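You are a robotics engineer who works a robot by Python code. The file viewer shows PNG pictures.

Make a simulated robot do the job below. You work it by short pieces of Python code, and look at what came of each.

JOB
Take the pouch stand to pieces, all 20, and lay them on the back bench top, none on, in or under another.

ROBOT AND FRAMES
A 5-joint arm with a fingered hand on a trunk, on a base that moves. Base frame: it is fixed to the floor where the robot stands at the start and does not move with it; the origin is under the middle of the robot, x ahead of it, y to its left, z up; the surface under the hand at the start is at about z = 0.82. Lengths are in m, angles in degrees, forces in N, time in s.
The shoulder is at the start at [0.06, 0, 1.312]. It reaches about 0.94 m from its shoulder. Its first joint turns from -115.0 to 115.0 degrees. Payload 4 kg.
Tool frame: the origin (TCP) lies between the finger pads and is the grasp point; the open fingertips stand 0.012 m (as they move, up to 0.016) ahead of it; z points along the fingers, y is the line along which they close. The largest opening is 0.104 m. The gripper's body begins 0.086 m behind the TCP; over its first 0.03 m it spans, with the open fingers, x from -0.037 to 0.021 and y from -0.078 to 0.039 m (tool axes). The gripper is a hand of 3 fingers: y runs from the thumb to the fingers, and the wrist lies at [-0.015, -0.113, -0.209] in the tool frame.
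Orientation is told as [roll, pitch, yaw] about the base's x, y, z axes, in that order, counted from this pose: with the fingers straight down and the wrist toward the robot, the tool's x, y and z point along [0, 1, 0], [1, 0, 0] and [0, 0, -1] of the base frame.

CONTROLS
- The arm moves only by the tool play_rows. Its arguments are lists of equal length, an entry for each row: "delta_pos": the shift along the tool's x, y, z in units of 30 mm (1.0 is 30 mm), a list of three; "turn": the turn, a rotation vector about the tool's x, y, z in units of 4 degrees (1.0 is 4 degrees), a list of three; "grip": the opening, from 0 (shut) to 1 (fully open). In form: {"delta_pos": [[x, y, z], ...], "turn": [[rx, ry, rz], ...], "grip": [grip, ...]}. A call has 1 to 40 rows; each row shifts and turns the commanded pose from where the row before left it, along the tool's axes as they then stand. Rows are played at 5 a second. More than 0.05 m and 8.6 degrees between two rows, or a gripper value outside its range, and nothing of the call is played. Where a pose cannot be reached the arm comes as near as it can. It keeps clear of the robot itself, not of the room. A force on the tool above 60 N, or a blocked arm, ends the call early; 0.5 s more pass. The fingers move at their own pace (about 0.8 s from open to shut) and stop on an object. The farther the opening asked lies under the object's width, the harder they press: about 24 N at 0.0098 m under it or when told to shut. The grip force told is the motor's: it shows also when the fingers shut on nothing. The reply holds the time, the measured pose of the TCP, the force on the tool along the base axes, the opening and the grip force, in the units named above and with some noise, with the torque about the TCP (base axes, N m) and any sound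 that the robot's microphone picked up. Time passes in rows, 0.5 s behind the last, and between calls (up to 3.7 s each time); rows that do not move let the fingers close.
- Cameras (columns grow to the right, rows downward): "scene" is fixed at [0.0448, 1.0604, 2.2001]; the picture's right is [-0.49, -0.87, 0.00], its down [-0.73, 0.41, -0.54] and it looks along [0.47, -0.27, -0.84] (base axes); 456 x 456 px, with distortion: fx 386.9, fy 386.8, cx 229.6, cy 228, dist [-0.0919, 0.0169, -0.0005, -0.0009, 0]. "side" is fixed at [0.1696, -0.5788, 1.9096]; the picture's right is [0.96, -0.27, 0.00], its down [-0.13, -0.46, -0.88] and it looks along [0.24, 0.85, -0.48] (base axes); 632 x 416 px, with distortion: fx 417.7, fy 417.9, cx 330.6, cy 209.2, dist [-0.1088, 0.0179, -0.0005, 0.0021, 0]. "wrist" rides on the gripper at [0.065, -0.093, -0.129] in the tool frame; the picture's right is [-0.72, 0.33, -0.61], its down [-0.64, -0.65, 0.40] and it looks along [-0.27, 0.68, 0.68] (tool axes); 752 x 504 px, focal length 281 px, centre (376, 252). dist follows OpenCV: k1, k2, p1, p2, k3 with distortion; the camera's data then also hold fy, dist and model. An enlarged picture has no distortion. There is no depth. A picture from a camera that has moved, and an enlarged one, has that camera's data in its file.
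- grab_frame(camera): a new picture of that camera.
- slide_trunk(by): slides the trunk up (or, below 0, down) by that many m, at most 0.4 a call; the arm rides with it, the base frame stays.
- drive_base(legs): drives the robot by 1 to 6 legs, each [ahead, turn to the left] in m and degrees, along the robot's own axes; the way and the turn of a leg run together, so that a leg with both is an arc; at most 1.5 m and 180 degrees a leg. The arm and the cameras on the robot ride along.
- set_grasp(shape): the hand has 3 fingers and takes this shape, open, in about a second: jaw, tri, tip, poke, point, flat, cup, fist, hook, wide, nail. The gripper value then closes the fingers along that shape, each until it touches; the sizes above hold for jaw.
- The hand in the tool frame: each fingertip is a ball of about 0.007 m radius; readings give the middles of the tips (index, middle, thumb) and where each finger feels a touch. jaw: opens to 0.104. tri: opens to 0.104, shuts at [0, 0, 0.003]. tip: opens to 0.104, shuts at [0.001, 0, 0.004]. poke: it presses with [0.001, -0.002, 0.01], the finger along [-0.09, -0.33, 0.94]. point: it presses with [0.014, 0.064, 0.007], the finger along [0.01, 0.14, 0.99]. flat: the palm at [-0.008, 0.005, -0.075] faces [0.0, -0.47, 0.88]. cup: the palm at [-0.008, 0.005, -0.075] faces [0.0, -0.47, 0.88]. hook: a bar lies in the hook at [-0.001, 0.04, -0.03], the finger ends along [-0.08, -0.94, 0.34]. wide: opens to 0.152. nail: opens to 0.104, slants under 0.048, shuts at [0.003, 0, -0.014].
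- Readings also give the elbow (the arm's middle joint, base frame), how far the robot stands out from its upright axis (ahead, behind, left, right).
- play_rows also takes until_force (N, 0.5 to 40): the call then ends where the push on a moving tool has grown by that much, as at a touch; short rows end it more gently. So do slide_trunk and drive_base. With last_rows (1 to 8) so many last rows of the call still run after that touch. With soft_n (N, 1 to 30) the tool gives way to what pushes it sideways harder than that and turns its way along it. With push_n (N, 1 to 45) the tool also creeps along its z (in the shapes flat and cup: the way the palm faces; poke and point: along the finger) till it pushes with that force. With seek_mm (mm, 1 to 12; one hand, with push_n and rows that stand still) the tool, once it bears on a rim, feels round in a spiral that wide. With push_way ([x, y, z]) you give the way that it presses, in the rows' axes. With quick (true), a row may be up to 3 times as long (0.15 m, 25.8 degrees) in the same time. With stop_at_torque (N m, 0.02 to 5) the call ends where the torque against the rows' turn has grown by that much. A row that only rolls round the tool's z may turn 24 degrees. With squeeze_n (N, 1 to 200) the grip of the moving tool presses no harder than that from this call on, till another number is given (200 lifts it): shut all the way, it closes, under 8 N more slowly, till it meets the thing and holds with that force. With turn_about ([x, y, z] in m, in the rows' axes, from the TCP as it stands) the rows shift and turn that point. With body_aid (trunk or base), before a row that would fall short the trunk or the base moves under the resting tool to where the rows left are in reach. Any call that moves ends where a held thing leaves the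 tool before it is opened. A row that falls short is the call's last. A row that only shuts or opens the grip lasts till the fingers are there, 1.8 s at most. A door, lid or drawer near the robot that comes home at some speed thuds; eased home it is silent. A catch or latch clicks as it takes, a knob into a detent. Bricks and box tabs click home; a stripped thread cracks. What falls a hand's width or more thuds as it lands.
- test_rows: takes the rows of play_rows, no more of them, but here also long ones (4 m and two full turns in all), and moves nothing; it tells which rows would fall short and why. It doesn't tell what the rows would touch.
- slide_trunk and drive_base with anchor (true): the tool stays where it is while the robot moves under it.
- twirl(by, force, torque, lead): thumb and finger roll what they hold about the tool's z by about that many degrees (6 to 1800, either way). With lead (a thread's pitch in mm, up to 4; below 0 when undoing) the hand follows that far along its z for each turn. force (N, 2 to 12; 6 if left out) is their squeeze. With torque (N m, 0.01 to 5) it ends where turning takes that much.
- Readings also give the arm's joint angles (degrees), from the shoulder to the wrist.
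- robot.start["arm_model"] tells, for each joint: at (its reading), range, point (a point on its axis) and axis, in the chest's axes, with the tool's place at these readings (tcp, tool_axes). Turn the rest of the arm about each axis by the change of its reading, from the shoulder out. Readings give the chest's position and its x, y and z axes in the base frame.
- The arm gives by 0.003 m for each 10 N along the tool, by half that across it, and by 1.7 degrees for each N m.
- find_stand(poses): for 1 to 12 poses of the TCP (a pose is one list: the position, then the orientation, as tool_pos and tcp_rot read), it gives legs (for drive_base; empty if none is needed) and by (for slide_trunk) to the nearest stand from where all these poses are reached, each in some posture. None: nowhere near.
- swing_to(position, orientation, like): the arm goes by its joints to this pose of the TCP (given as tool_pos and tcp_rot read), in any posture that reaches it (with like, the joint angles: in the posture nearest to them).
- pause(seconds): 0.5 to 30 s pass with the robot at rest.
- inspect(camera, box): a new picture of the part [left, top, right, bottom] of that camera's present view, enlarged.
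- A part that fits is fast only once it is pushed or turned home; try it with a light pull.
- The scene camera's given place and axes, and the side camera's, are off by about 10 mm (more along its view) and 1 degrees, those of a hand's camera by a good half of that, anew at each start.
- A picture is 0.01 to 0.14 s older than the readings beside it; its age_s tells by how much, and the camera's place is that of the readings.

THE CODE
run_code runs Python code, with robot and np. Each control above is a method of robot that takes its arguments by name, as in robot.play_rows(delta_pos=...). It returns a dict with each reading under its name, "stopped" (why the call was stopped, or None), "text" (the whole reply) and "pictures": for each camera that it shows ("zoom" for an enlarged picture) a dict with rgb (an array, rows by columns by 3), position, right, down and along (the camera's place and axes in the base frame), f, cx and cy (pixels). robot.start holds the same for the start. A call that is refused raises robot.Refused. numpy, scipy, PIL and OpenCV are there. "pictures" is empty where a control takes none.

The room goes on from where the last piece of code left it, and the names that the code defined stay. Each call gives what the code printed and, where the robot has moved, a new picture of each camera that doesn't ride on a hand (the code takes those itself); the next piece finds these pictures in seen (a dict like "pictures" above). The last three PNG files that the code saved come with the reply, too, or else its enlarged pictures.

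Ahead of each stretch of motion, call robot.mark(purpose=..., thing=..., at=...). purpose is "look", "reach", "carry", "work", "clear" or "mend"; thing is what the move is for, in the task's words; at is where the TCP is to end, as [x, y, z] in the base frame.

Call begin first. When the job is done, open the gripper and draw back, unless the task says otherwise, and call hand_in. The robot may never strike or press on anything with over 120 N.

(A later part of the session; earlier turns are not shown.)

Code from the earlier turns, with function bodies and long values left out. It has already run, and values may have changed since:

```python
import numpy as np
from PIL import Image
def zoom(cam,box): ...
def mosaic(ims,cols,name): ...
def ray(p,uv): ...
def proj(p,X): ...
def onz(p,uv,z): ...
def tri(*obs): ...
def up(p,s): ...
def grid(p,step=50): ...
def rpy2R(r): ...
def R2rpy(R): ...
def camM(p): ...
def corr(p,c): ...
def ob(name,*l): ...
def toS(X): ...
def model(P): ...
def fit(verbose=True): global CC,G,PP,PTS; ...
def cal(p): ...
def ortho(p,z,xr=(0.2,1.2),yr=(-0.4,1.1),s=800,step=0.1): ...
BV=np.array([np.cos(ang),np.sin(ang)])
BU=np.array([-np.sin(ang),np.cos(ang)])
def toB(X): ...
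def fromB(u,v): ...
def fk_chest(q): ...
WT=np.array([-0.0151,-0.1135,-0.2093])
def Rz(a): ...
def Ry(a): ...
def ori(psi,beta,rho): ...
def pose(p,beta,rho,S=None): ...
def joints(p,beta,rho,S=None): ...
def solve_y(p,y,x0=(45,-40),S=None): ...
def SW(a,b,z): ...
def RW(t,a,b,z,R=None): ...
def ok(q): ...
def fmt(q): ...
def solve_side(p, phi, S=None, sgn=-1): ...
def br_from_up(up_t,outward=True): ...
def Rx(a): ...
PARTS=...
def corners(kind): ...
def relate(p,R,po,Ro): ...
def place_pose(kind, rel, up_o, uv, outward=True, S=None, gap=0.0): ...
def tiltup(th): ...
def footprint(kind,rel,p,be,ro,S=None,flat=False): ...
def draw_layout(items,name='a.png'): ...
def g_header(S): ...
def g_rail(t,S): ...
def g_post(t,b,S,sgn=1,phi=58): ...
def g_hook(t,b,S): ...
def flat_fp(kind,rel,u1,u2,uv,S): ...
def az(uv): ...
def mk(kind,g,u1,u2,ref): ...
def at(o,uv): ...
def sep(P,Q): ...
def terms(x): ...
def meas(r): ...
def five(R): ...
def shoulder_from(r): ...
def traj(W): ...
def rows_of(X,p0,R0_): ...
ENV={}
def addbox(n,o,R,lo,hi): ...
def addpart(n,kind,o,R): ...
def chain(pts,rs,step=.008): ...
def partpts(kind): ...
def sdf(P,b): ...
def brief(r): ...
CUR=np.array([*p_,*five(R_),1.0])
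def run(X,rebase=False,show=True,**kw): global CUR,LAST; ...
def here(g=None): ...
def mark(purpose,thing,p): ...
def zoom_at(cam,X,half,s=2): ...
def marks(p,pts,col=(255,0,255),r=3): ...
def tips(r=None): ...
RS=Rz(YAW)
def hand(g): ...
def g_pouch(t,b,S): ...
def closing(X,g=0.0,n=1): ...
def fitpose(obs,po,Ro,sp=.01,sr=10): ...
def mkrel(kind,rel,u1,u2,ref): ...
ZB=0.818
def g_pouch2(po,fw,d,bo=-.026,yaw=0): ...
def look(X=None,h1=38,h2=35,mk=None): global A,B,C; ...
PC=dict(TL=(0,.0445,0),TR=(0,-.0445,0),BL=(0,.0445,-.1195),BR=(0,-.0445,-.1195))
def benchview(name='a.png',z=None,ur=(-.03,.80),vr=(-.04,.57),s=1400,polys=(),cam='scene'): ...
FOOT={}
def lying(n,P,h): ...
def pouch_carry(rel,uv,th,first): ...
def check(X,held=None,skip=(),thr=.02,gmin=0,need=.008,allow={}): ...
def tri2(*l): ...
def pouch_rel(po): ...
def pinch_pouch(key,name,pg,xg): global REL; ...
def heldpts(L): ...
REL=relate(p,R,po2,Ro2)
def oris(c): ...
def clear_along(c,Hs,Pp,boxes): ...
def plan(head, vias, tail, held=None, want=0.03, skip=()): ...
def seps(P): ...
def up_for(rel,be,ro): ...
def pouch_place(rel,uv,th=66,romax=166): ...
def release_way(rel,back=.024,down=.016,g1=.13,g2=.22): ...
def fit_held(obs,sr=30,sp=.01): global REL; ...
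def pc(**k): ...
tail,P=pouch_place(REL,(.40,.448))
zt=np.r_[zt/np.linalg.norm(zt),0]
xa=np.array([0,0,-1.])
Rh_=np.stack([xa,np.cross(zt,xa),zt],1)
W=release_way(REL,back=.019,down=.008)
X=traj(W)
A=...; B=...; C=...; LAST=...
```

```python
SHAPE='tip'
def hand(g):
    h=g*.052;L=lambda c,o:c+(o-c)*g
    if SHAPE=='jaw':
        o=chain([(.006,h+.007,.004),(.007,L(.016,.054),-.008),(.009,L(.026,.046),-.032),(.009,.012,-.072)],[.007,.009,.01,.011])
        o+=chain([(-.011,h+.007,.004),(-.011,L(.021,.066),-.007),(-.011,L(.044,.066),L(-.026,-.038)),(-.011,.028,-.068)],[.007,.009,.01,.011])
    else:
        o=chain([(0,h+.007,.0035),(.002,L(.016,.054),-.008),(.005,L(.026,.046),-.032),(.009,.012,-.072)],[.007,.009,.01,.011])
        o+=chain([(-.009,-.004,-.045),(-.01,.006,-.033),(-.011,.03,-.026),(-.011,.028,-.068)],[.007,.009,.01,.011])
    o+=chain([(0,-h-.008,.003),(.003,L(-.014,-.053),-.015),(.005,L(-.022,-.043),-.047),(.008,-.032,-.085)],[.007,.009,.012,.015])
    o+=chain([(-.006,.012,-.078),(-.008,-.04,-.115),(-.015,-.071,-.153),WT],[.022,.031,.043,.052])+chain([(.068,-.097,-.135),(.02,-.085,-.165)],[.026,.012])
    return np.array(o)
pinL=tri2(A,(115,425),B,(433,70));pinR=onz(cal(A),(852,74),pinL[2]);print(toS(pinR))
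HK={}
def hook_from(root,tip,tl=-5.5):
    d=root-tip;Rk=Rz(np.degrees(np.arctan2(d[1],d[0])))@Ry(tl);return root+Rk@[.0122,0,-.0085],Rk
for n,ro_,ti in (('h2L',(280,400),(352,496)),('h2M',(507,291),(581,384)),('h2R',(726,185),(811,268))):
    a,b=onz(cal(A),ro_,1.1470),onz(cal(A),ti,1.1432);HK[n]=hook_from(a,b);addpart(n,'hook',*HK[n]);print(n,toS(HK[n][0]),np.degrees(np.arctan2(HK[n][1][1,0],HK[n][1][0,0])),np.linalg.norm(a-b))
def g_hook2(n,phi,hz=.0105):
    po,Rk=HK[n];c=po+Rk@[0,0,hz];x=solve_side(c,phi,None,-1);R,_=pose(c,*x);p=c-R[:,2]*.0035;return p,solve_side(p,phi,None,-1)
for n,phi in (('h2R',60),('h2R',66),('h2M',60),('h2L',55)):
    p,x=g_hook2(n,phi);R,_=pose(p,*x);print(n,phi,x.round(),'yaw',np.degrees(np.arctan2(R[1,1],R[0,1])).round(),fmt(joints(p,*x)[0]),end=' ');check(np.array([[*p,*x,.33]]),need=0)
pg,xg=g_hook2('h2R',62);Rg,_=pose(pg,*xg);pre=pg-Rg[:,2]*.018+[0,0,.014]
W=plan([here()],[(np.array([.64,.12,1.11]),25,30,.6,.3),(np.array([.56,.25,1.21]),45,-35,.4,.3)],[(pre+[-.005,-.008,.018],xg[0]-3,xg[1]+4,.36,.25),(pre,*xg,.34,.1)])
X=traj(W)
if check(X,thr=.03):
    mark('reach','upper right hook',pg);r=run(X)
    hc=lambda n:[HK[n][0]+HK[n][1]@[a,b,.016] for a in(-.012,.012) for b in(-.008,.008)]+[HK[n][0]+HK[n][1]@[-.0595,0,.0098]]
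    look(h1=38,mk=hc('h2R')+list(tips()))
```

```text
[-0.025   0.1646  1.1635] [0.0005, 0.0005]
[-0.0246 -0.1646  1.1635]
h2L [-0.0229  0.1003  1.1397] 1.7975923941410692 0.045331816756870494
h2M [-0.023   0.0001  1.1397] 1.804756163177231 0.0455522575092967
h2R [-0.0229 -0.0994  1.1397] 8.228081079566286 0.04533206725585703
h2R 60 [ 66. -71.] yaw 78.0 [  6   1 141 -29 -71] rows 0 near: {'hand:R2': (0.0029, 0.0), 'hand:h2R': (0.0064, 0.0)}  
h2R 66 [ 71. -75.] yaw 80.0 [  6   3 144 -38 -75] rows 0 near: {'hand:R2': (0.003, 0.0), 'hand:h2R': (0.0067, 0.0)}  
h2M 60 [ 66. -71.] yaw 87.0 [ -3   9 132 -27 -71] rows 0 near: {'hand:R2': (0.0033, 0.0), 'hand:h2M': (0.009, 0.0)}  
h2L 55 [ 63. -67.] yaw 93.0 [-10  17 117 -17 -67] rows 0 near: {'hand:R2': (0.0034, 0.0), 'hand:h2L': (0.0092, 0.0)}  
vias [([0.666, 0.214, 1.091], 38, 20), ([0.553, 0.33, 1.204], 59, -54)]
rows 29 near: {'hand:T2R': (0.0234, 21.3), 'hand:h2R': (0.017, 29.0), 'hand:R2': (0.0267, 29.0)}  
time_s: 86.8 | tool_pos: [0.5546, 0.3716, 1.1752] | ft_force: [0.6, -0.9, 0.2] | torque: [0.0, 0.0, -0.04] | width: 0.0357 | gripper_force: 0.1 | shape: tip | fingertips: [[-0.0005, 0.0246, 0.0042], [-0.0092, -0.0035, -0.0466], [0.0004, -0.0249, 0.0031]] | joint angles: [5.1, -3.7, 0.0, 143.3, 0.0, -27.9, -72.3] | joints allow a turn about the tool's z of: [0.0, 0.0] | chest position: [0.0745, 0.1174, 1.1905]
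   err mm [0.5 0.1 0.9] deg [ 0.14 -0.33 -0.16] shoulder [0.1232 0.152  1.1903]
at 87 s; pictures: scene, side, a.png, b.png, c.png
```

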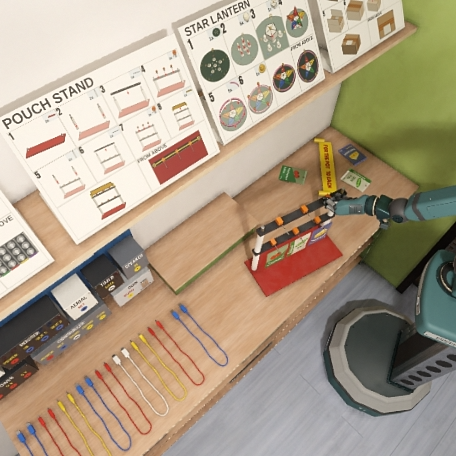

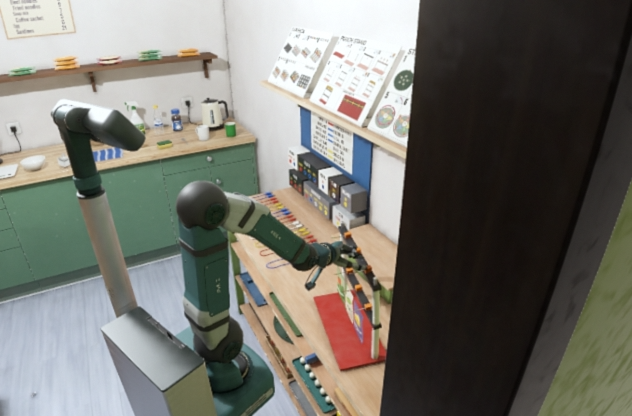

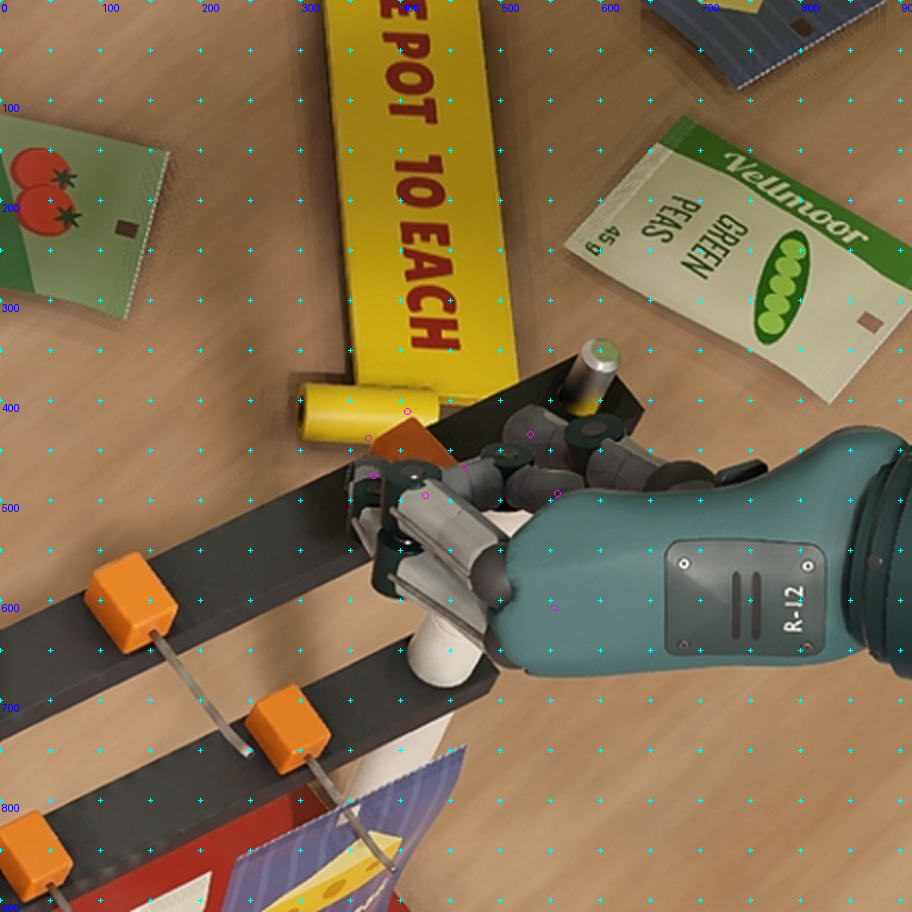

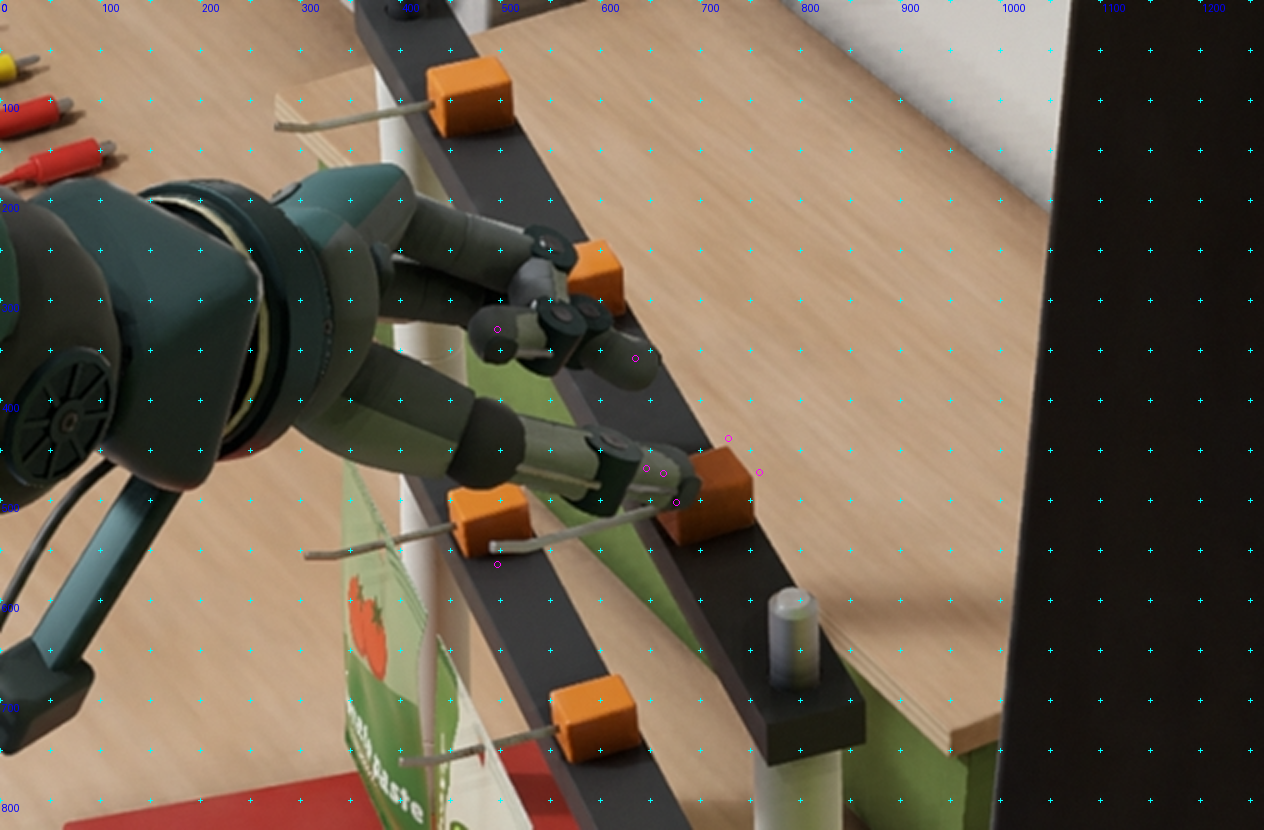

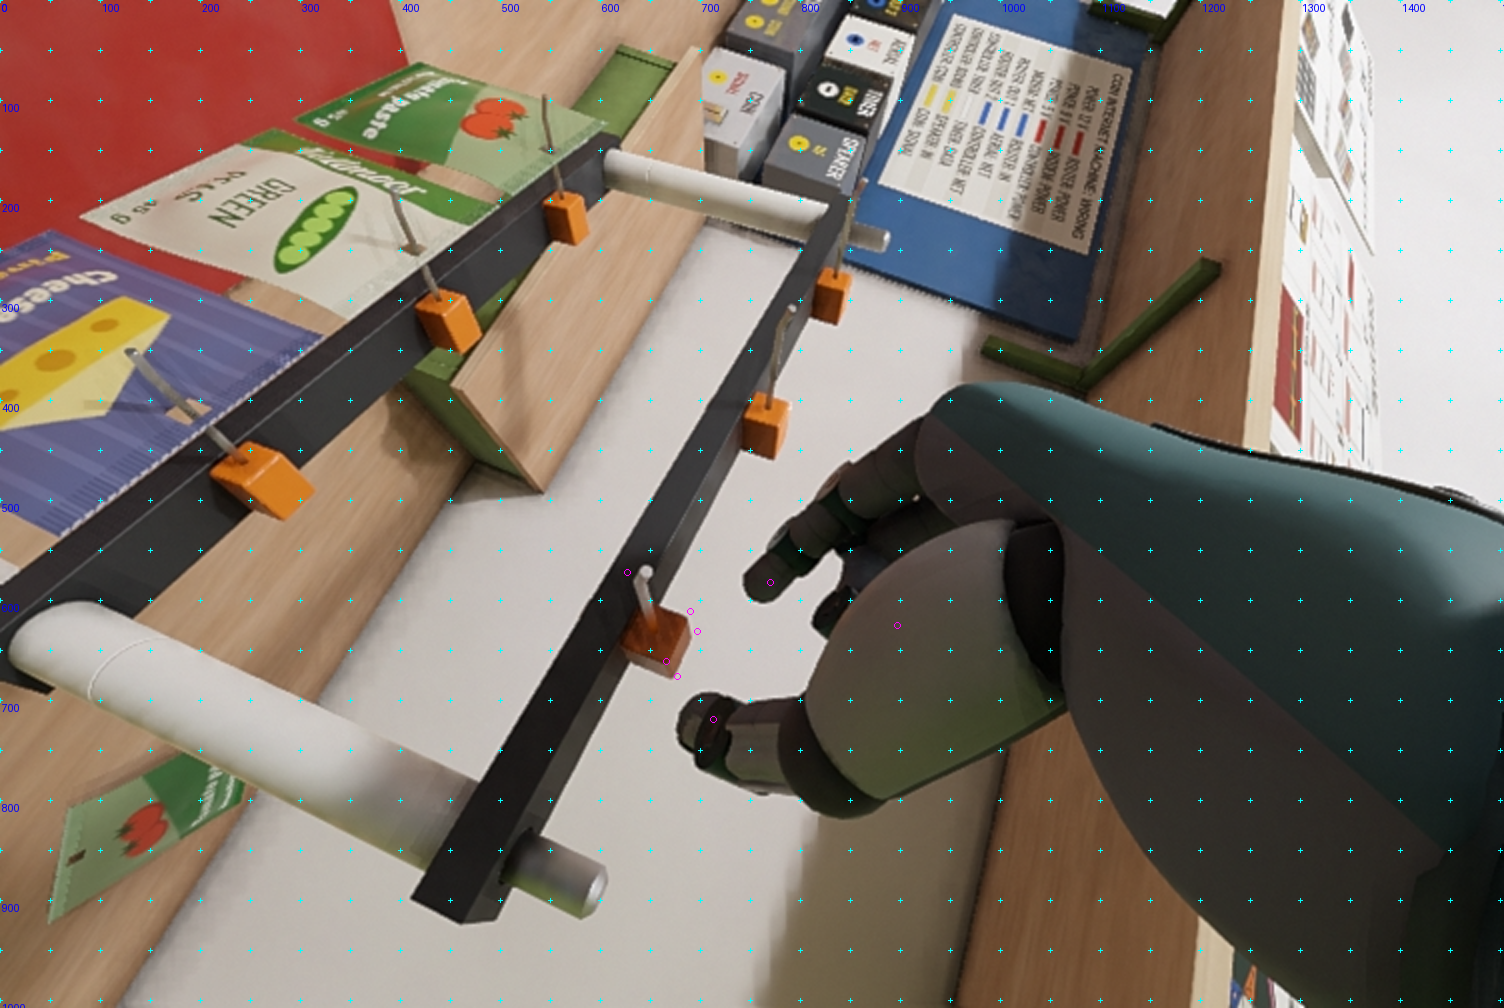

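```python
PARTS['hook']=[((-.0115,-.008,0),(.0115,.008,.015)),((-.059,-.002,.006),(-.0115,.002,.012)),((-.005,-.005,-.013),(.005,.005,0))]
t_=tri2(B,(493,547),C,(646,572));print(toS(HK['h2R'][0]))
def pinch_hook(key,name,phi,hz=.009):
    global REL
    pg,xg=g_hook2(key,phi,hz)
    X=traj([here(),(pg,*xg,.30,.05)])
    if not check(X,thr=.01,need=0): return False
    mark('reach',name,pg);r=run(closing(X),squeeze_n=10)
    if r['stopped'] or not .011<r['width']<.021: return False
    REL=relate(CUR[:3],pose(CUR[:3],*CUR[3:5])[0],*HK[key]);ENV.pop(key)
    e=CUR[:3]+Ry(-4)[:,2]*.022
    mark('work',name+': lift it out of the rail',e);r=run(traj([here(),(e,CUR[3],CUR[4],0,.05)]),until_force=4);return r['stopped'] is None
HK['h2R']=(HK['h2R'][0]-RS[:,0]*.001,HK['h2R'][1])
print(pinch_hook('h2R','upper right hook',62))
HC=[(a,b,z) for a in(-.0115,.0115) for b in(-.008,.008) for z in (0,.015)]+[(-.059,0,.0098),(0,0,-.013)]
look(h1=38,mk=heldpts(HC))
```

```text
[-0.083  -0.107   1.1477] [0.0004, 0.0004]
[-0.0229 -0.0994  1.1397]
rows 5 near: {'hand:h2R': (0.0053, 5.0), 'hand:R2': (0.0016, 5.0)}  
time_s: 89.6 | tool_pos: [0.5695, 0.3699, 1.1497] | ft_force: [-0.7, 0.1, 0.0] | torque: [0.0, -0.01, -0.01] | width: 0.0141 | gripper_force: 9.8 | shape: tip | fingertips: [[0.001, 0.0122, 0.0041], [-0.0096, -0.0031, -0.0501], [-0.0005, -0.0138, 0.0023]] | touch: [[0.0008, 0.0076, 0.0034], -, [0.0011, -0.0086, 0.002]] | joint angles: [6.3, 2.1, 0.0, 142.4, 0.0, -32.7, -72.3] | joints allow a turn about the tool's z of: [0.0, 0.0] | chest position: [0.0747, 0.1175, 1.1905]
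   err mm [ 0.7  1.4 -0.6] deg [ 0.06 -0.22  0.01] shoulder [0.123  0.1534 1.1897]
time_s: 91.1 | tool_pos: [0.5696, 0.3707, 1.1725] | ft_force: [0.1, 0.1, -0.2] | torque: [0.02, -0.01, 0.01] | width: 0.0136 | gripper_force: 10.0 | shape: tip | fingertips: [[0.001, 0.0122, 0.0041], [-0.0078, -0.0025, -0.0591], [-0.0005, -0.0138, 0.0023]] | touch: [[0.0001, 0.0073, 0.0028], -, [0.0017, -0.008, 0.0017]] | joint angles: [6.2, -1.6, 0.0, 141.4, 0.0, -28.1, -72.3] | joints allow a turn about the tool's z of: [0.0, 0.0] | chest position: [0.0747, 0.1175, 1.1904]
   err mm [2.3 2.2 0.2] deg [ 0.14 -0.33  0.03] shoulder [0.124  0.1537 1.1894]
True
at 91 s; pictures: scene, side, a.png, b.png, c.png
```

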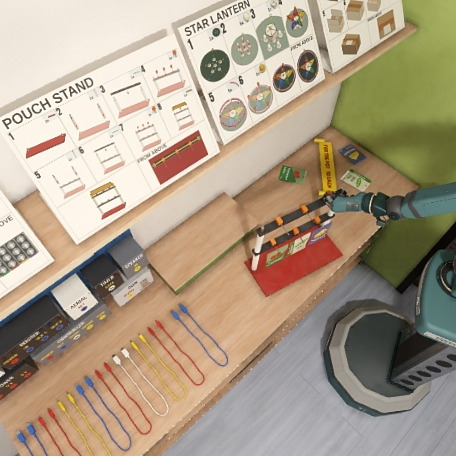

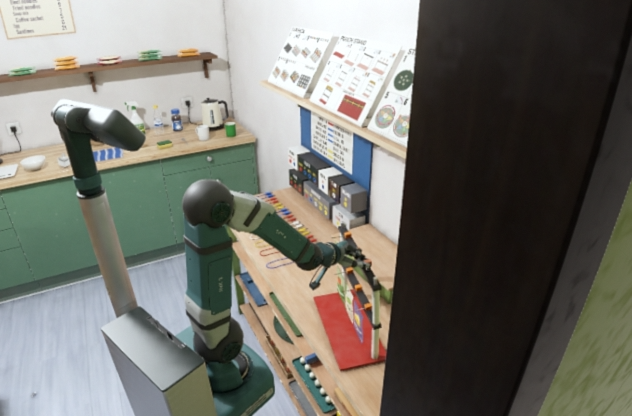

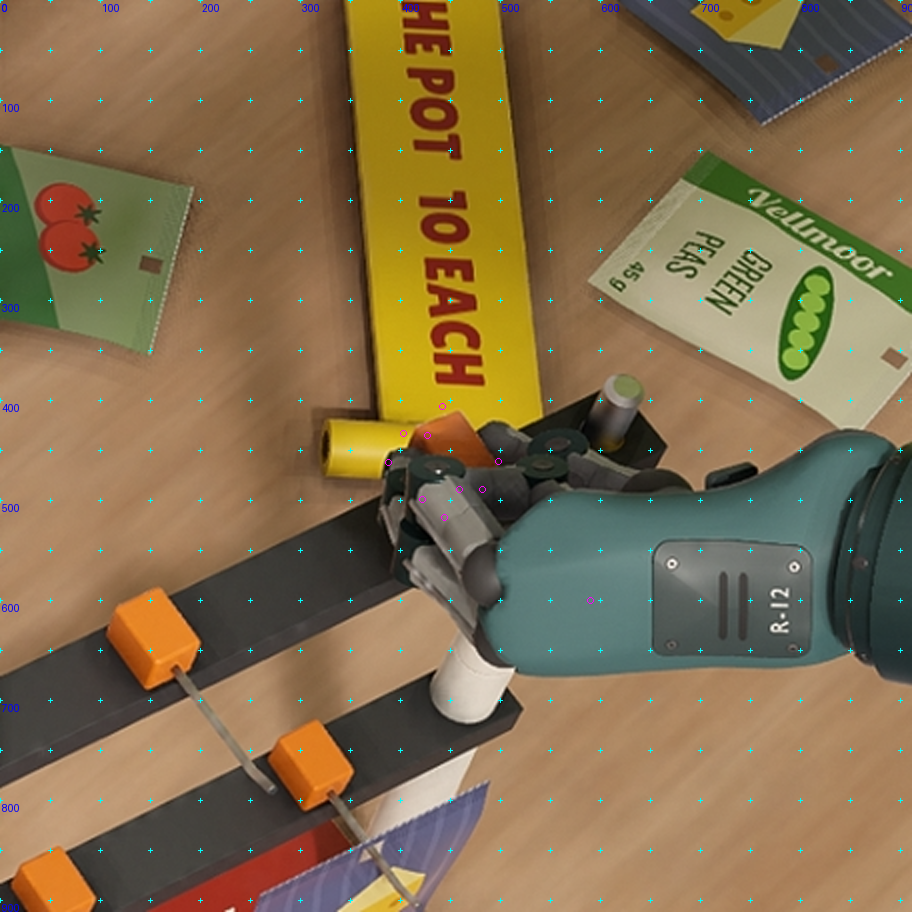

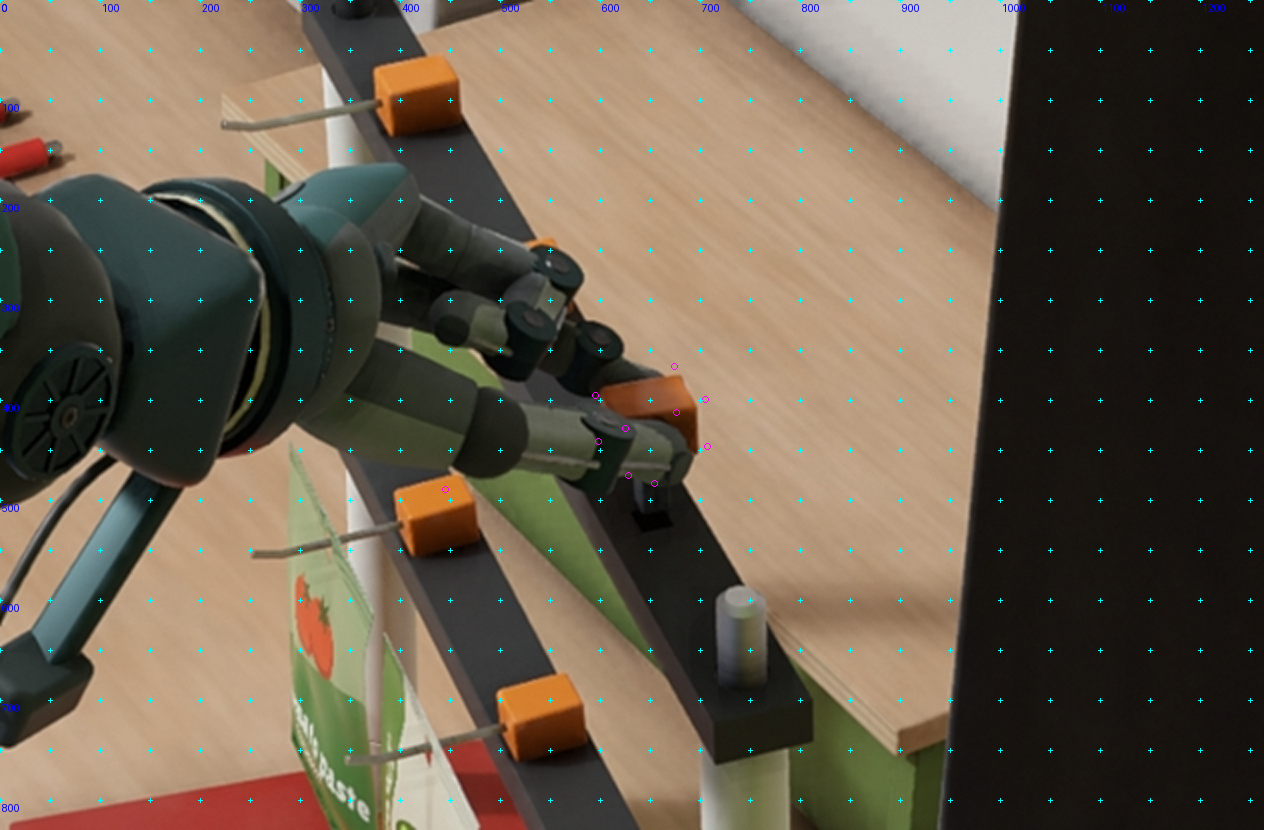

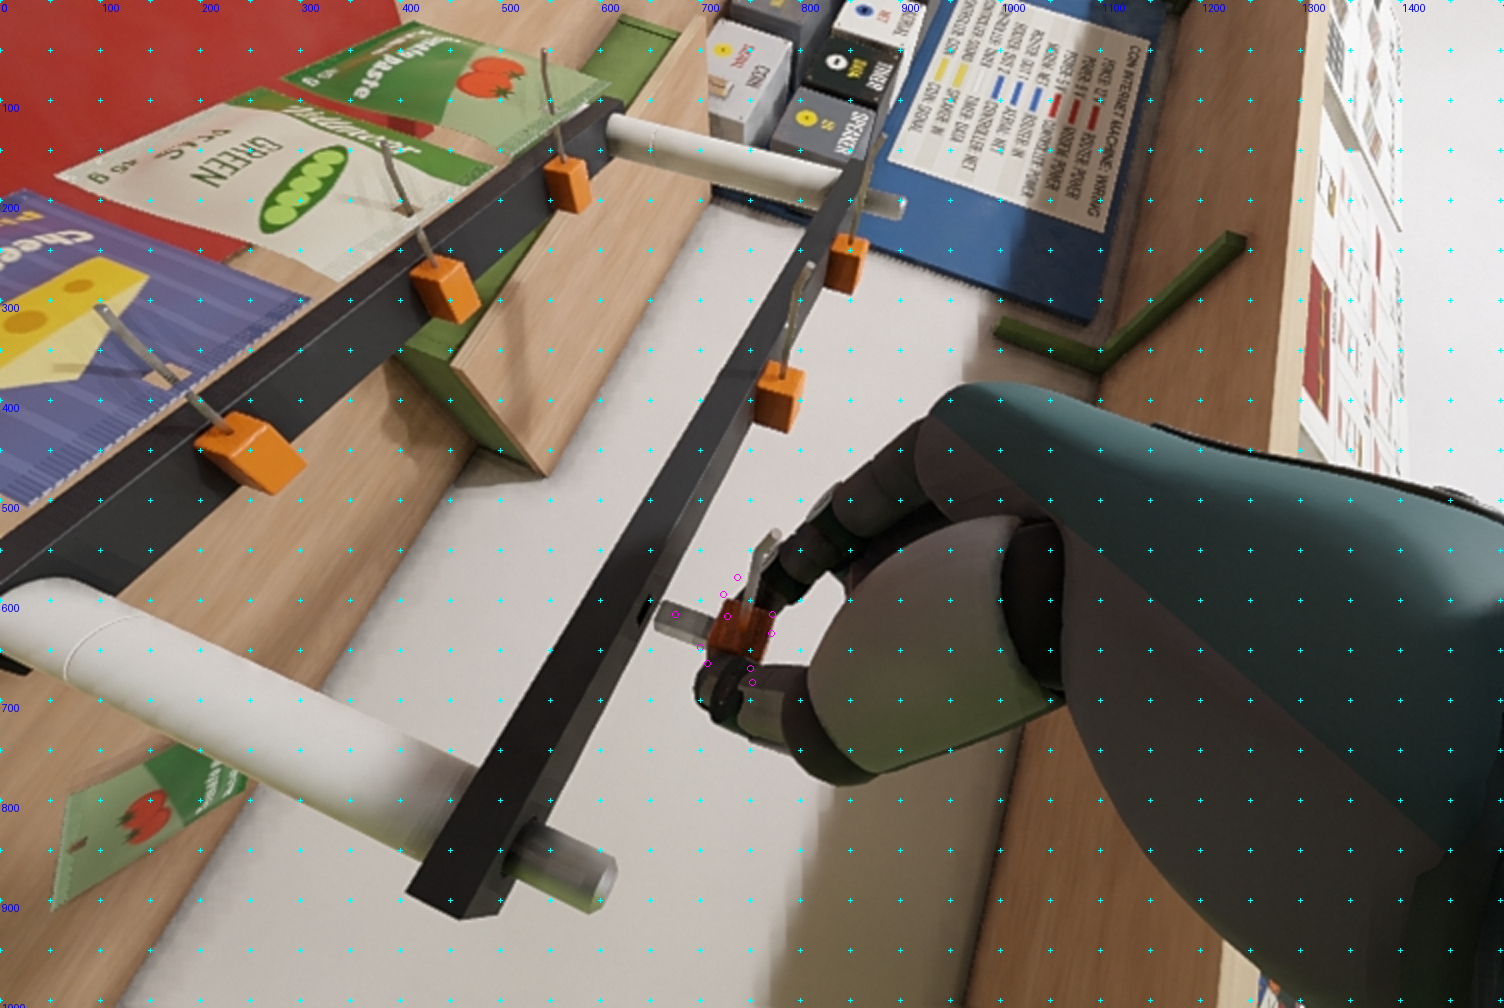

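```python
PARTS['hook']=[((-.0115,-.0075,0),(.0115,.0075,.015)),((-.059,-.002,.006),(-.0115,.002,.012)),((-.004,-.004,-.018),(.004,.004,0))]
HT,HRo,HPg=(-.059,0,.0098),(-.012,0,.0085),(0,0,-.018)
fit_held([(HT,C,(775,536)),(HRo,C,(750,612)),(HPg,C,(660,617)),(HPg,B,(651,509)),((.0115,.0075,.015),B,(682,375)),((.0115,-.0075,.015),B,(698,405)),((.0115,-.0075,.015),A,(459,410))],sp=.003)
REL_HOOK=REL
def lowest(p,be,ro,g): R,_=pose(p,be,ro);H=hand(g);return ((H[:,:3]@R.T+p)[:,2]-H[:,3]).min()
def hook_place(rel,uv,tau=40,kap=0,outward=False):
    t,k=np.radians([tau,kap]);u1=np.array([-np.cos(t)*np.cos(k),-np.sin(t),np.cos(t)*np.sin(k)]);be,ro=br_from_up(rel[1]@u1,outward)
    p=np.array([*fromB(*uv),.84]);R,_=pose(p,be,ro);lo=((corners('hook')@rel[1].T+rel[0])@R.T+p)[:,2].min();lh=lowest(p,be,ro,.13)
    p[2]+=max(ZB+.0005-lo,ZB+.003-lh);Ro=R@rel[1];d=Ro[:,1].copy();d[2]=0;d/=np.linalg.norm(d);e=-Ro[:,2];e[2]=0;e/=np.linalg.norm(e)
    c=p+R@rel[0]+Ro@[.0115,.0075,0];P=toB(np.array([c+d*s+e*w for s,w in((0,-.016),(0,.019),(.072,.019),(.072,-.016))]))
    print('place',p,round(be),round(ro),fmt(joints(p,be,ro)[0]),'hook gap',round(lo+p[2]-.84-ZB,4),'foot',P.round(3).tolist(),{k:v for k,v in seps(P).items() if v<.06})
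    return [(p+[0,0,.04],be+(4 if be<0 else 0),ro,0,.25),(p,be,ro,0,.07)],P
tail,P=hook_place(REL,(.235,.075))
W=plan([here(),(CUR[:3]+[-.002,-.004,.022],CUR[3]-3,CUR[4],0,.15)],[(np.array([.56,.25,1.19]),45,-72,0,.3),(np.array([.57,.08,1.02]),5,-78,0,.3)],tail,('hook',REL))
X=traj(W)
if check(X,('hook',REL),thr=.03,gmin=.13,allow={'part:bench':0,'hand:bench':.002,'part:R2':.001}):
    mark('carry','upper right hook to the bench top',tail[-1][0]);r=run(X)
    A=zoom_at('scene',CUR[:3],38);C=up(zoom('wrist',[250,220,500,388]),2)
    Image.fromarray(A['rgb']).save('a.png');Image.fromarray(C['rgb']).save('c.png')
```

```text
shift mm [-2.2 -2.   0.8] turn [ -4.5   2.5 -12.6] res mm [ 0.1 -0.6 -0.7  4.1 -0.7 -0.1 -0.4 -0.7 -0.4 -0.1 -0.  -0.2 -0.6 -0.4]
[ 0.0076 -0.0021  0.0064] [[-0.51, 0.13, -0.85], [0.13, 0.99, 0.07], [0.85, -0.07, -0.52]]
place [ 0.5949 -0.0262  0.8406] -22 -55 [ 54  73  59  70 -55] hook gap 0.0089 foot [[0.228, 0.077], [0.252, 0.051], [0.305, 0.1], [0.281, 0.126]] {'p2M': 0.053}
vias [([0.527, 0.306, 1.2], 48, -68), ([0.547, 0.101, 1.054], 16, -62)]
rows 20 near: {'hand:R2': (0.0237, 0.0), 'part:R2': (0.0046, 0.0), 'part:T2R': (0.0279, 3.3), 'hand:T2R': (0.0278, 5.3), 'hand:bench': (0.003, 20.0), 'part:bench': (0.0089, 20.0), 'hand:p2M': (0.0164, 20.0)}  
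time_s: 95.5 | tool_pos: [0.5965, -0.025, 0.8387] | ft_force: [0.3, 0.2, 0.7] | torque: [0.01, -0.02, 0.01] | width: 0.0121 | gripper_force: 10.4 | shape: tip | fingertips: [[0.001, 0.0122, 0.0041], [-0.0076, -0.0022, -0.0589], [-0.0005, -0.0136, 0.0029]] | touch: [[-0.0004, 0.0079, 0.0042], -, [-0.0011, -0.0087, 0.0018]] | joint angles: [53.8, 72.7, 0.0, 59.2, 0.0, 70.3, -54.6] | joints allow a turn about the tool's z of: [0.0, 0.0] | chest position: [0.0748, 0.1174, 1.1904]
   err mm [ 1.6  1.2 -1.9] deg [-0.04  0.02  0.12] shoulder [0.1234 0.1522 1.188 ]
at 96 s; pictures: scene, side, a.png, c.png
```

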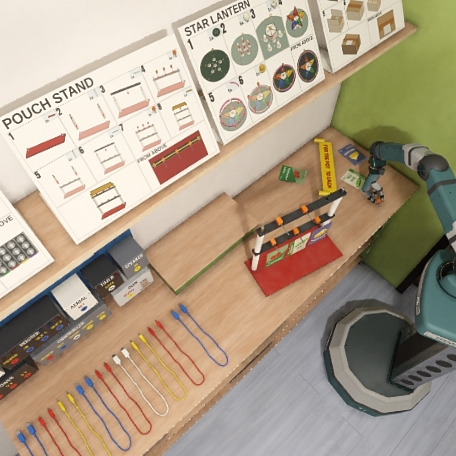

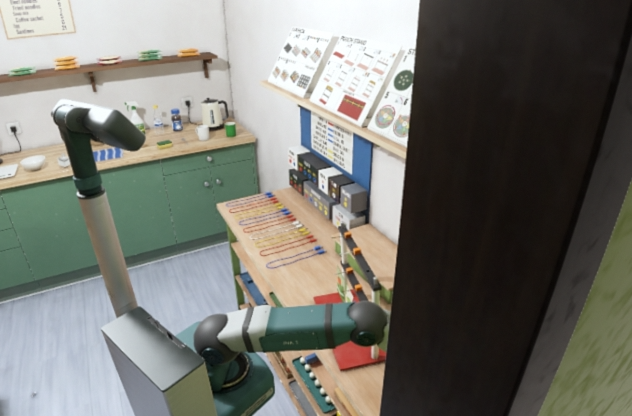

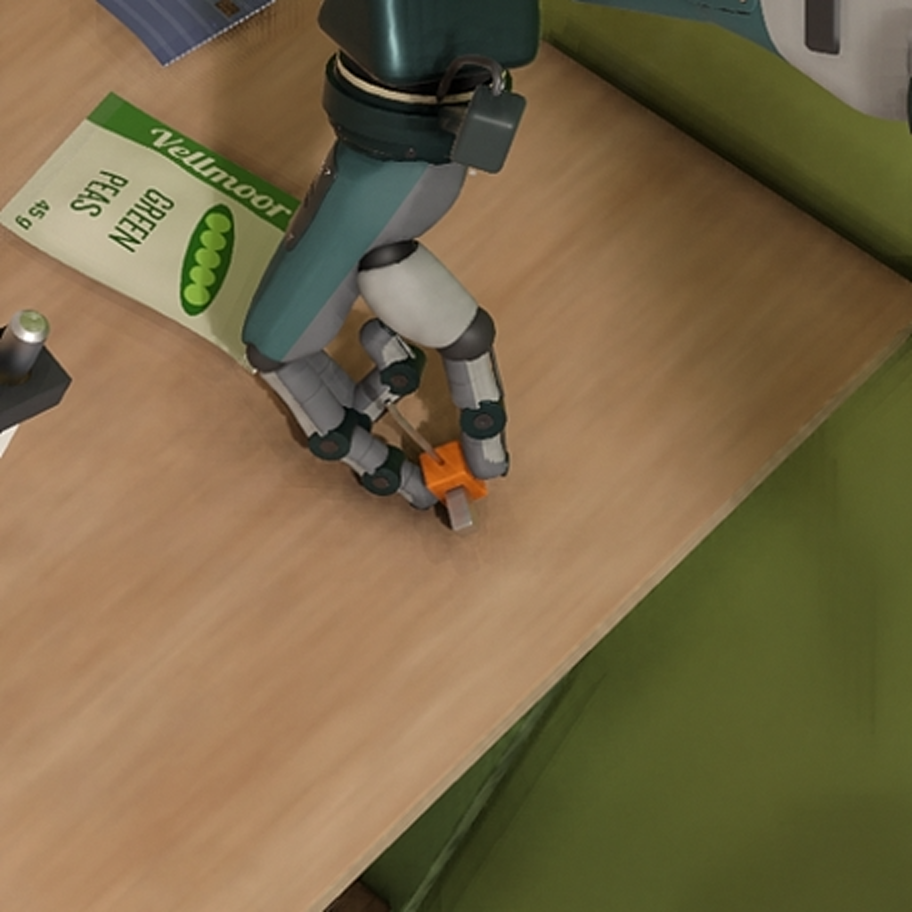

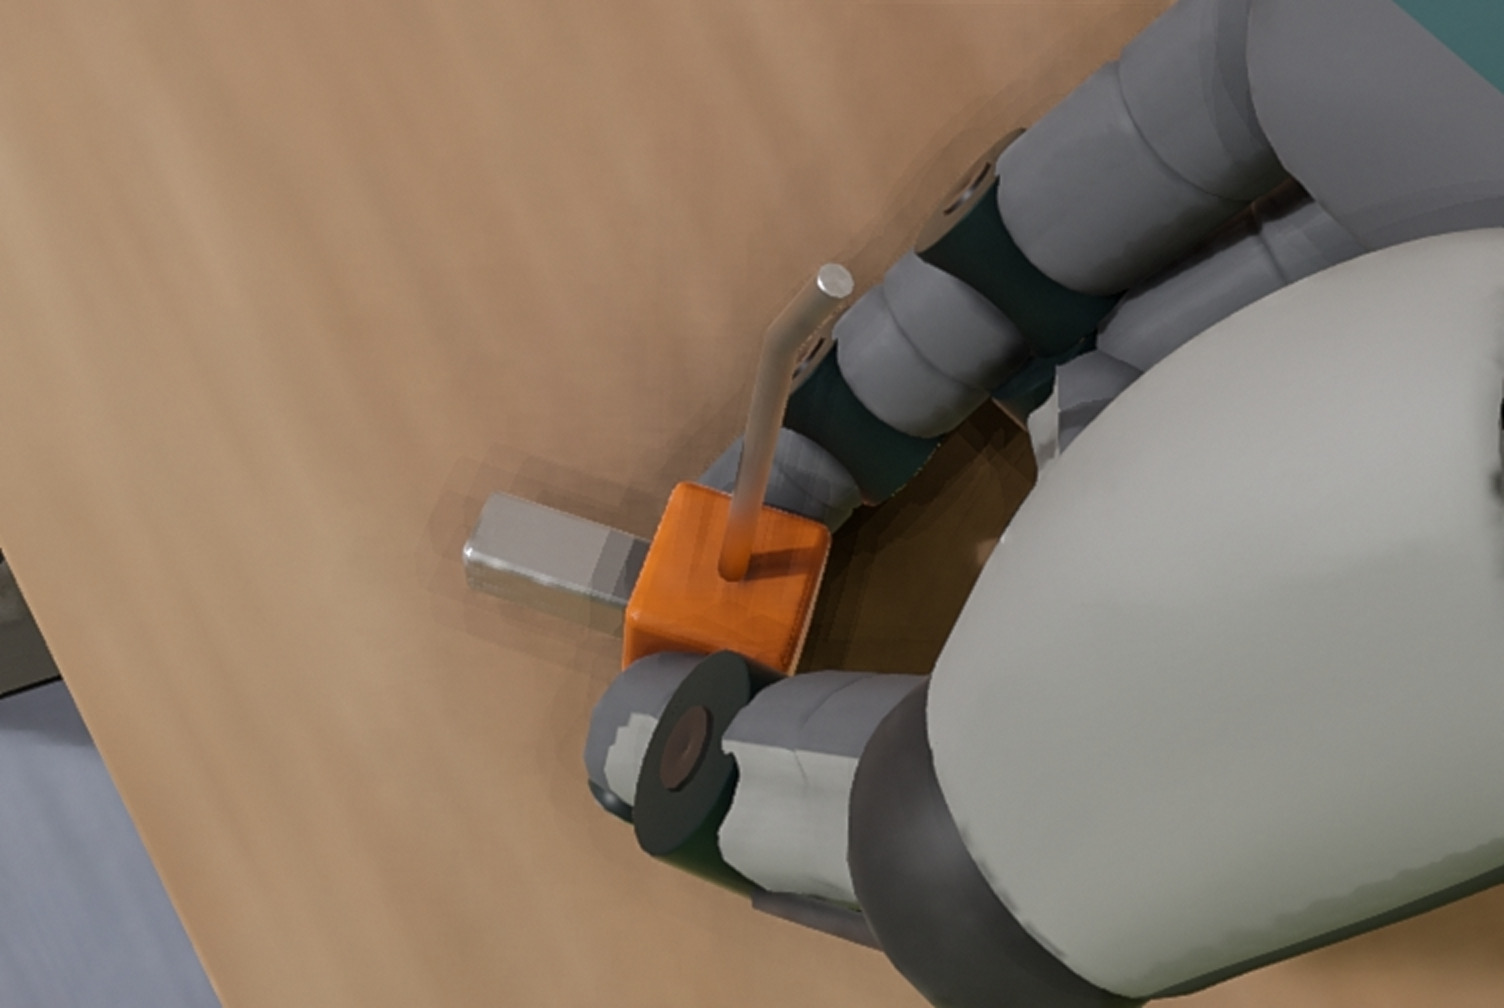

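```python
def hook_release():
    p=CUR[:3].copy();be,ro=CUR[3:5];R,_=pose(p,be,ro);sy=-R[2,1];xh=R[:,0].copy();xh[2]=0;xh/=np.linalg.norm(xh)
    return [here(.11),(p+[0,0,.005*sy],be,ro,.22,.012),(p+[0,0,.014*sy]-xh*.011,be,ro,.40,.03),(p+[0,0,.05]-xh*.018,be+6,ro,.40,.12)]
X=traj(hook_release())
if check(X,allow={'hand:bench':.001}):
    mark('clear','upper right hook',X[-1,:3]);r=run(X)
    A=zoom_at('scene',CUR[:3]-[0,0,.05],38);C=up(robot.grab_frame(camera='wrist')['pictures']['wrist'],2)
    Image.fromarray(A['rgb']).save('a.png');Image.fromarray(C['rgb']).save('c.png')
```

```text
rows 7 near: {'hand:bench': (0.0017, 4.0), 'hand:p2M': (0.0164, 0.0)}  
time_s: 97.4 | tool_pos: [0.6065, -0.0411, 0.8904] | ft_force: [0.0, 0.0, 0.0] | torque: [-0.03, 0.03, 0.0] | width: 0.0398 | gripper_force: 0.1 | shape: tip | fingertips: [[0.0002, 0.0271, 0.0049], [-0.0085, -0.0033, -0.0468], [-0.0006, -0.0283, 0.003]] | joint angles: [55.1, 63.8, 0.0, 66.1, 0.0, 66.4, -54.9] | joints allow a turn about the tool's z of: [0.0, 0.0] | chest position: [0.075, 0.1173, 1.1904]
   err mm [ 1.5  0.  -0.2] deg [ 0.13 -0.01  0.19] shoulder [0.1236 0.1519 1.1897]
at 97 s; pictures: scene, side, a.png, c.png
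```

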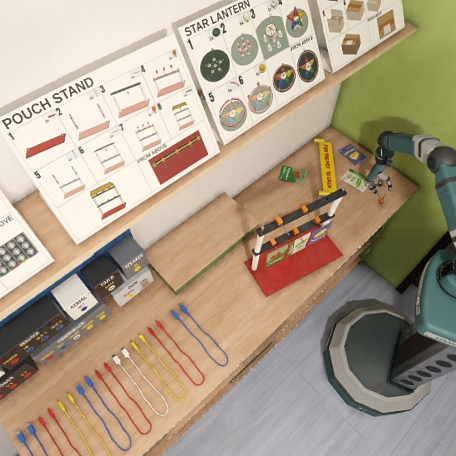

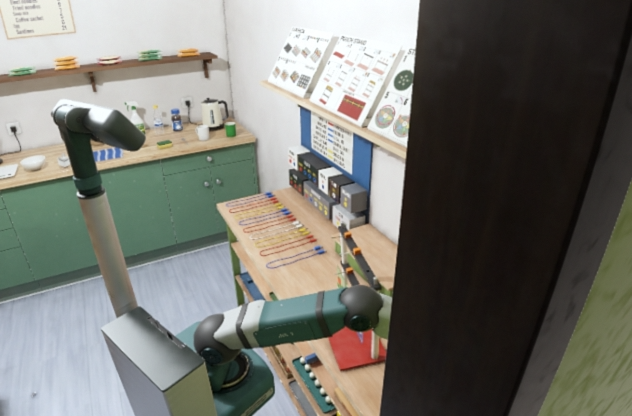

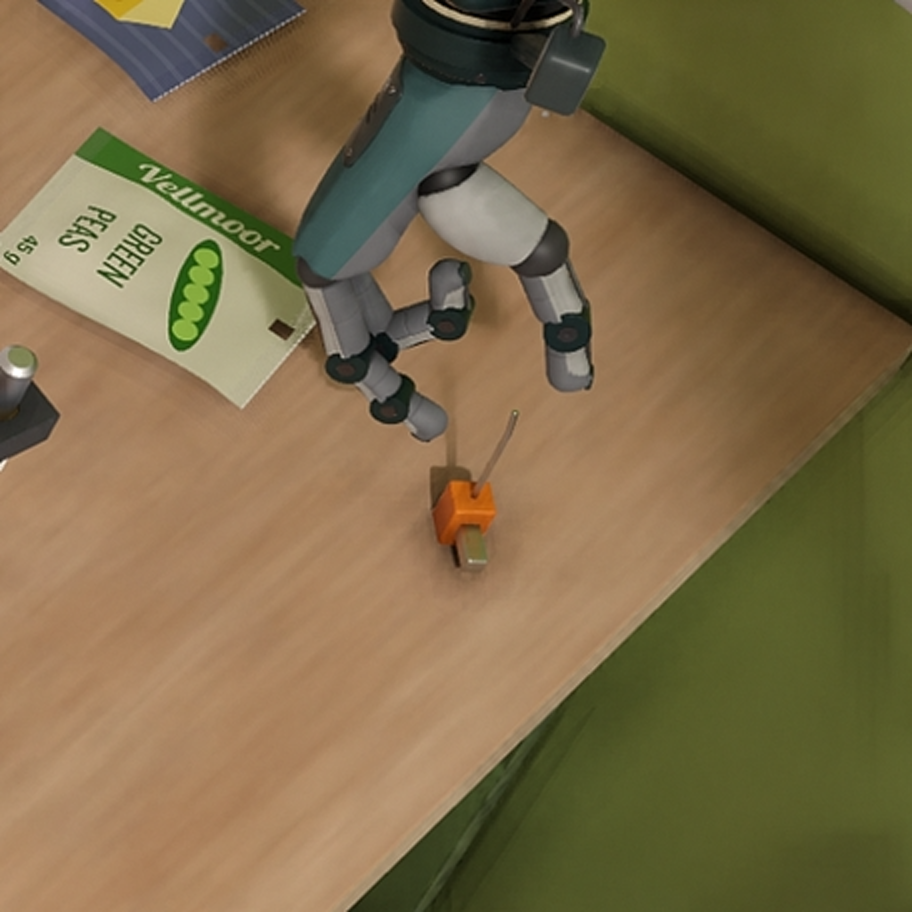

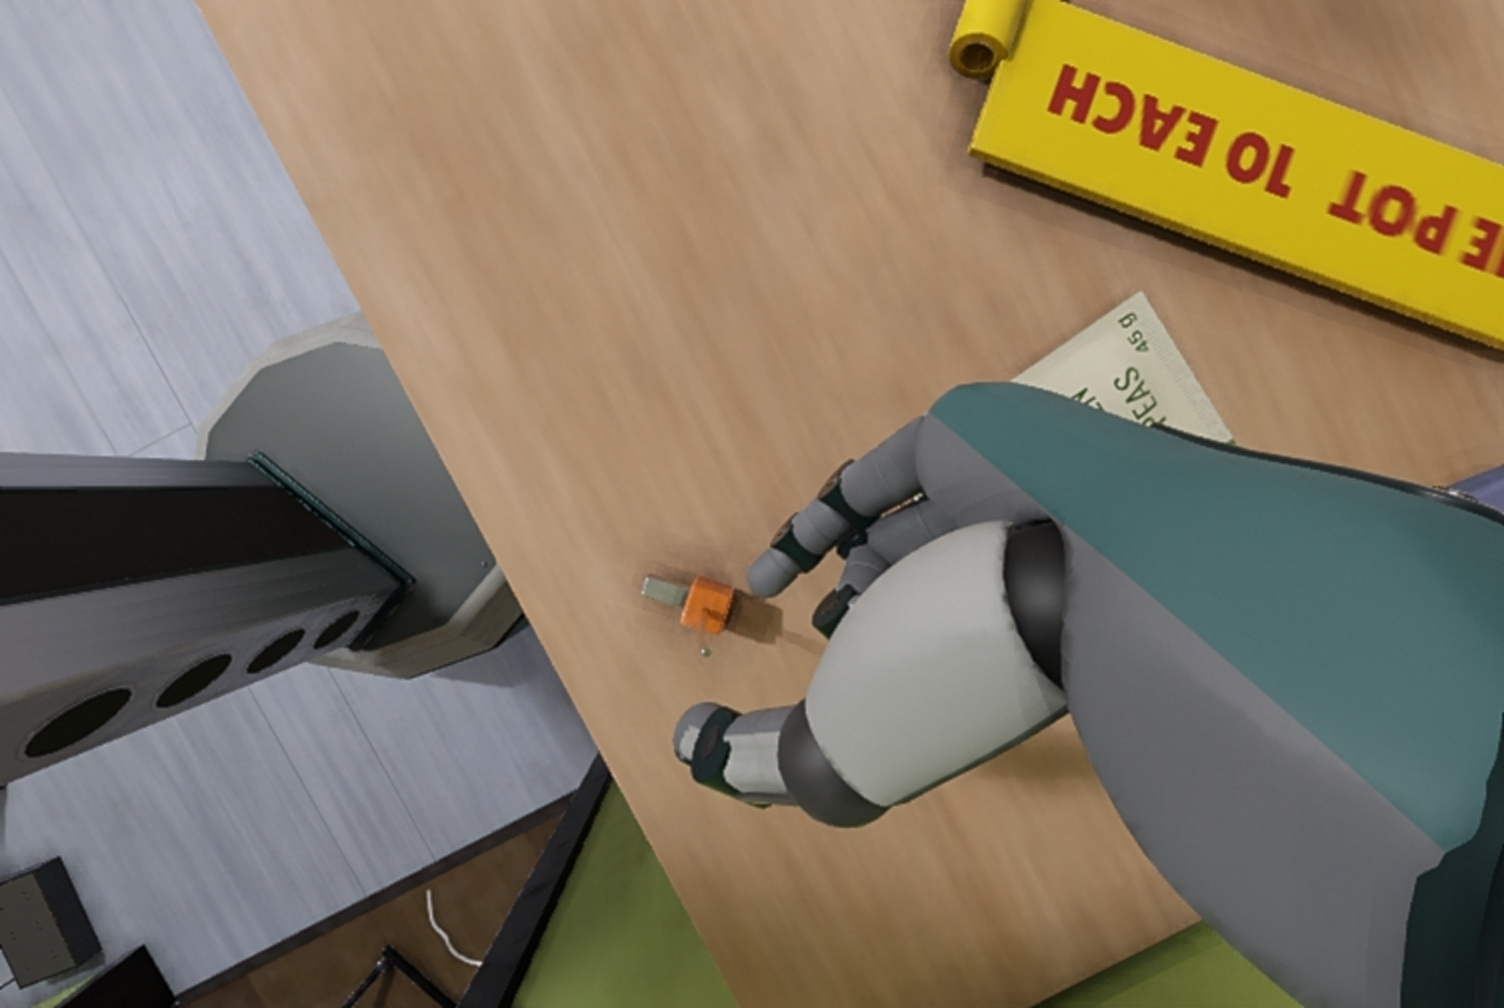

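```python
c1=tri2(A,(474,494),C,(708,612));t1=tri2(A,(515,412),C,(706,652));pe=tri2(A,(473,565),C,(646,584));print(toB(c1),c1[2],t1[2],toB(pe))
def hook_lying(n,c,e):
    e=np.array(e,float);e[2]=0;e/=np.linalg.norm(e);xa=np.array([0,0,-1.]);Ro=np.stack([xa,np.cross(-e,xa),-e],1);o=np.r_[c[:2],ZB+.0115]+e*.0085
    addpart(n,'hook',o,Ro);FOOT[n]=toB(np.array([o+Ro@[0,b,z] for b,z in((-.008,.016),(.008,.016),(.008,-.018),(-.008,-.018))]))
hook_lying('h2R',c1,pe-c1)
def reach_hook(key,name,phi,vias,first=[]):
    pg,xg=g_hook2(key,phi,.009);Rg,_=pose(pg,*xg);pre=pg-Rg[:,2]*.014+[0,0,.016]
    W=plan([here()]+first,vias,[(pre+[-.003,-.003,.016],xg[0]-2,xg[1]+2,.35,.25),(pre,*xg,.33,.1)]);X=traj(W)
    if not check(X,thr=.025): return False
    mark('reach',name,pg);r=run(X);return r['stopped'] is None
def hcs(n): return [HK[n][0]+HK[n][1]@c for c in [(a,b,.015) for a in(-.0115,.0115) for b in(-.0075,.0075)]+[HT,HRo]]
for n in ('h2M','h2L'): HK[n]=(HK[n][0]-RS[:,0]*.001,HK[n][1]@Ry(1.5));addpart(n,'hook',*HK[n])
if reach_hook('h2M','upper middle hook',60,[(np.array([.55,.15,1.08]),20,-60,.36,.3),(np.array([.53,.36,1.21]),55,-68,.36,.3)],[(CUR[:3]+[0,0,.035],CUR[3]+4,CUR[4],.38,.15)]):
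    look(mk=hcs('h2M')+list(tips()));px=benchview('a.png',ur=(-.03,1.25),s=1100)
```

```text
[ 0.0002 -0.5063  0.8418] [0.0007, 0.0007]
[ 0.0029 -0.5074  0.89  ] [0.0007, 0.0007]
[-0.0218 -0.4917  0.8317] [0.0011, 0.0011]
[0.2231 0.0686] 0.8418025957596146 0.8899521177519397 [0.2427 0.0507]
vias [([0.555, 0.076, 1.026], 11, -59), ([0.504, 0.345, 1.181], 47, -61)]
rows 19 near: {'hand:h2R': (0.0167, 0.0), 'hand:h2M': (0.0176, 19.0)}  
time_s: 101.7 | tool_pos: [0.5591, 0.4681, 1.1748] | ft_force: [-0.3, 0.1, -0.7] | torque: [0.0, 0.0, 0.01] | width: 0.0318 | gripper_force: 0.0 | shape: tip | fingertips: [[-0.0002, 0.0239, 0.0037], [-0.0085, -0.0033, -0.0468], [-0.0008, -0.025, 0.0028]] | joint angles: [-3.4, 4.1, 0.0, 132.8, 0.0, -23.3, -70.9] | joints allow a turn about the tool's z of: [0.0, 0.0] | chest position: [0.0747, 0.1175, 1.1905]
   err mm [ 0.9 -0.   1.4] deg [-0.2   0.01 -0.01] shoulder [0.1239 0.1531 1.1903]
at 102 s; pictures: scene, side, b.png, c.png, a.png
```

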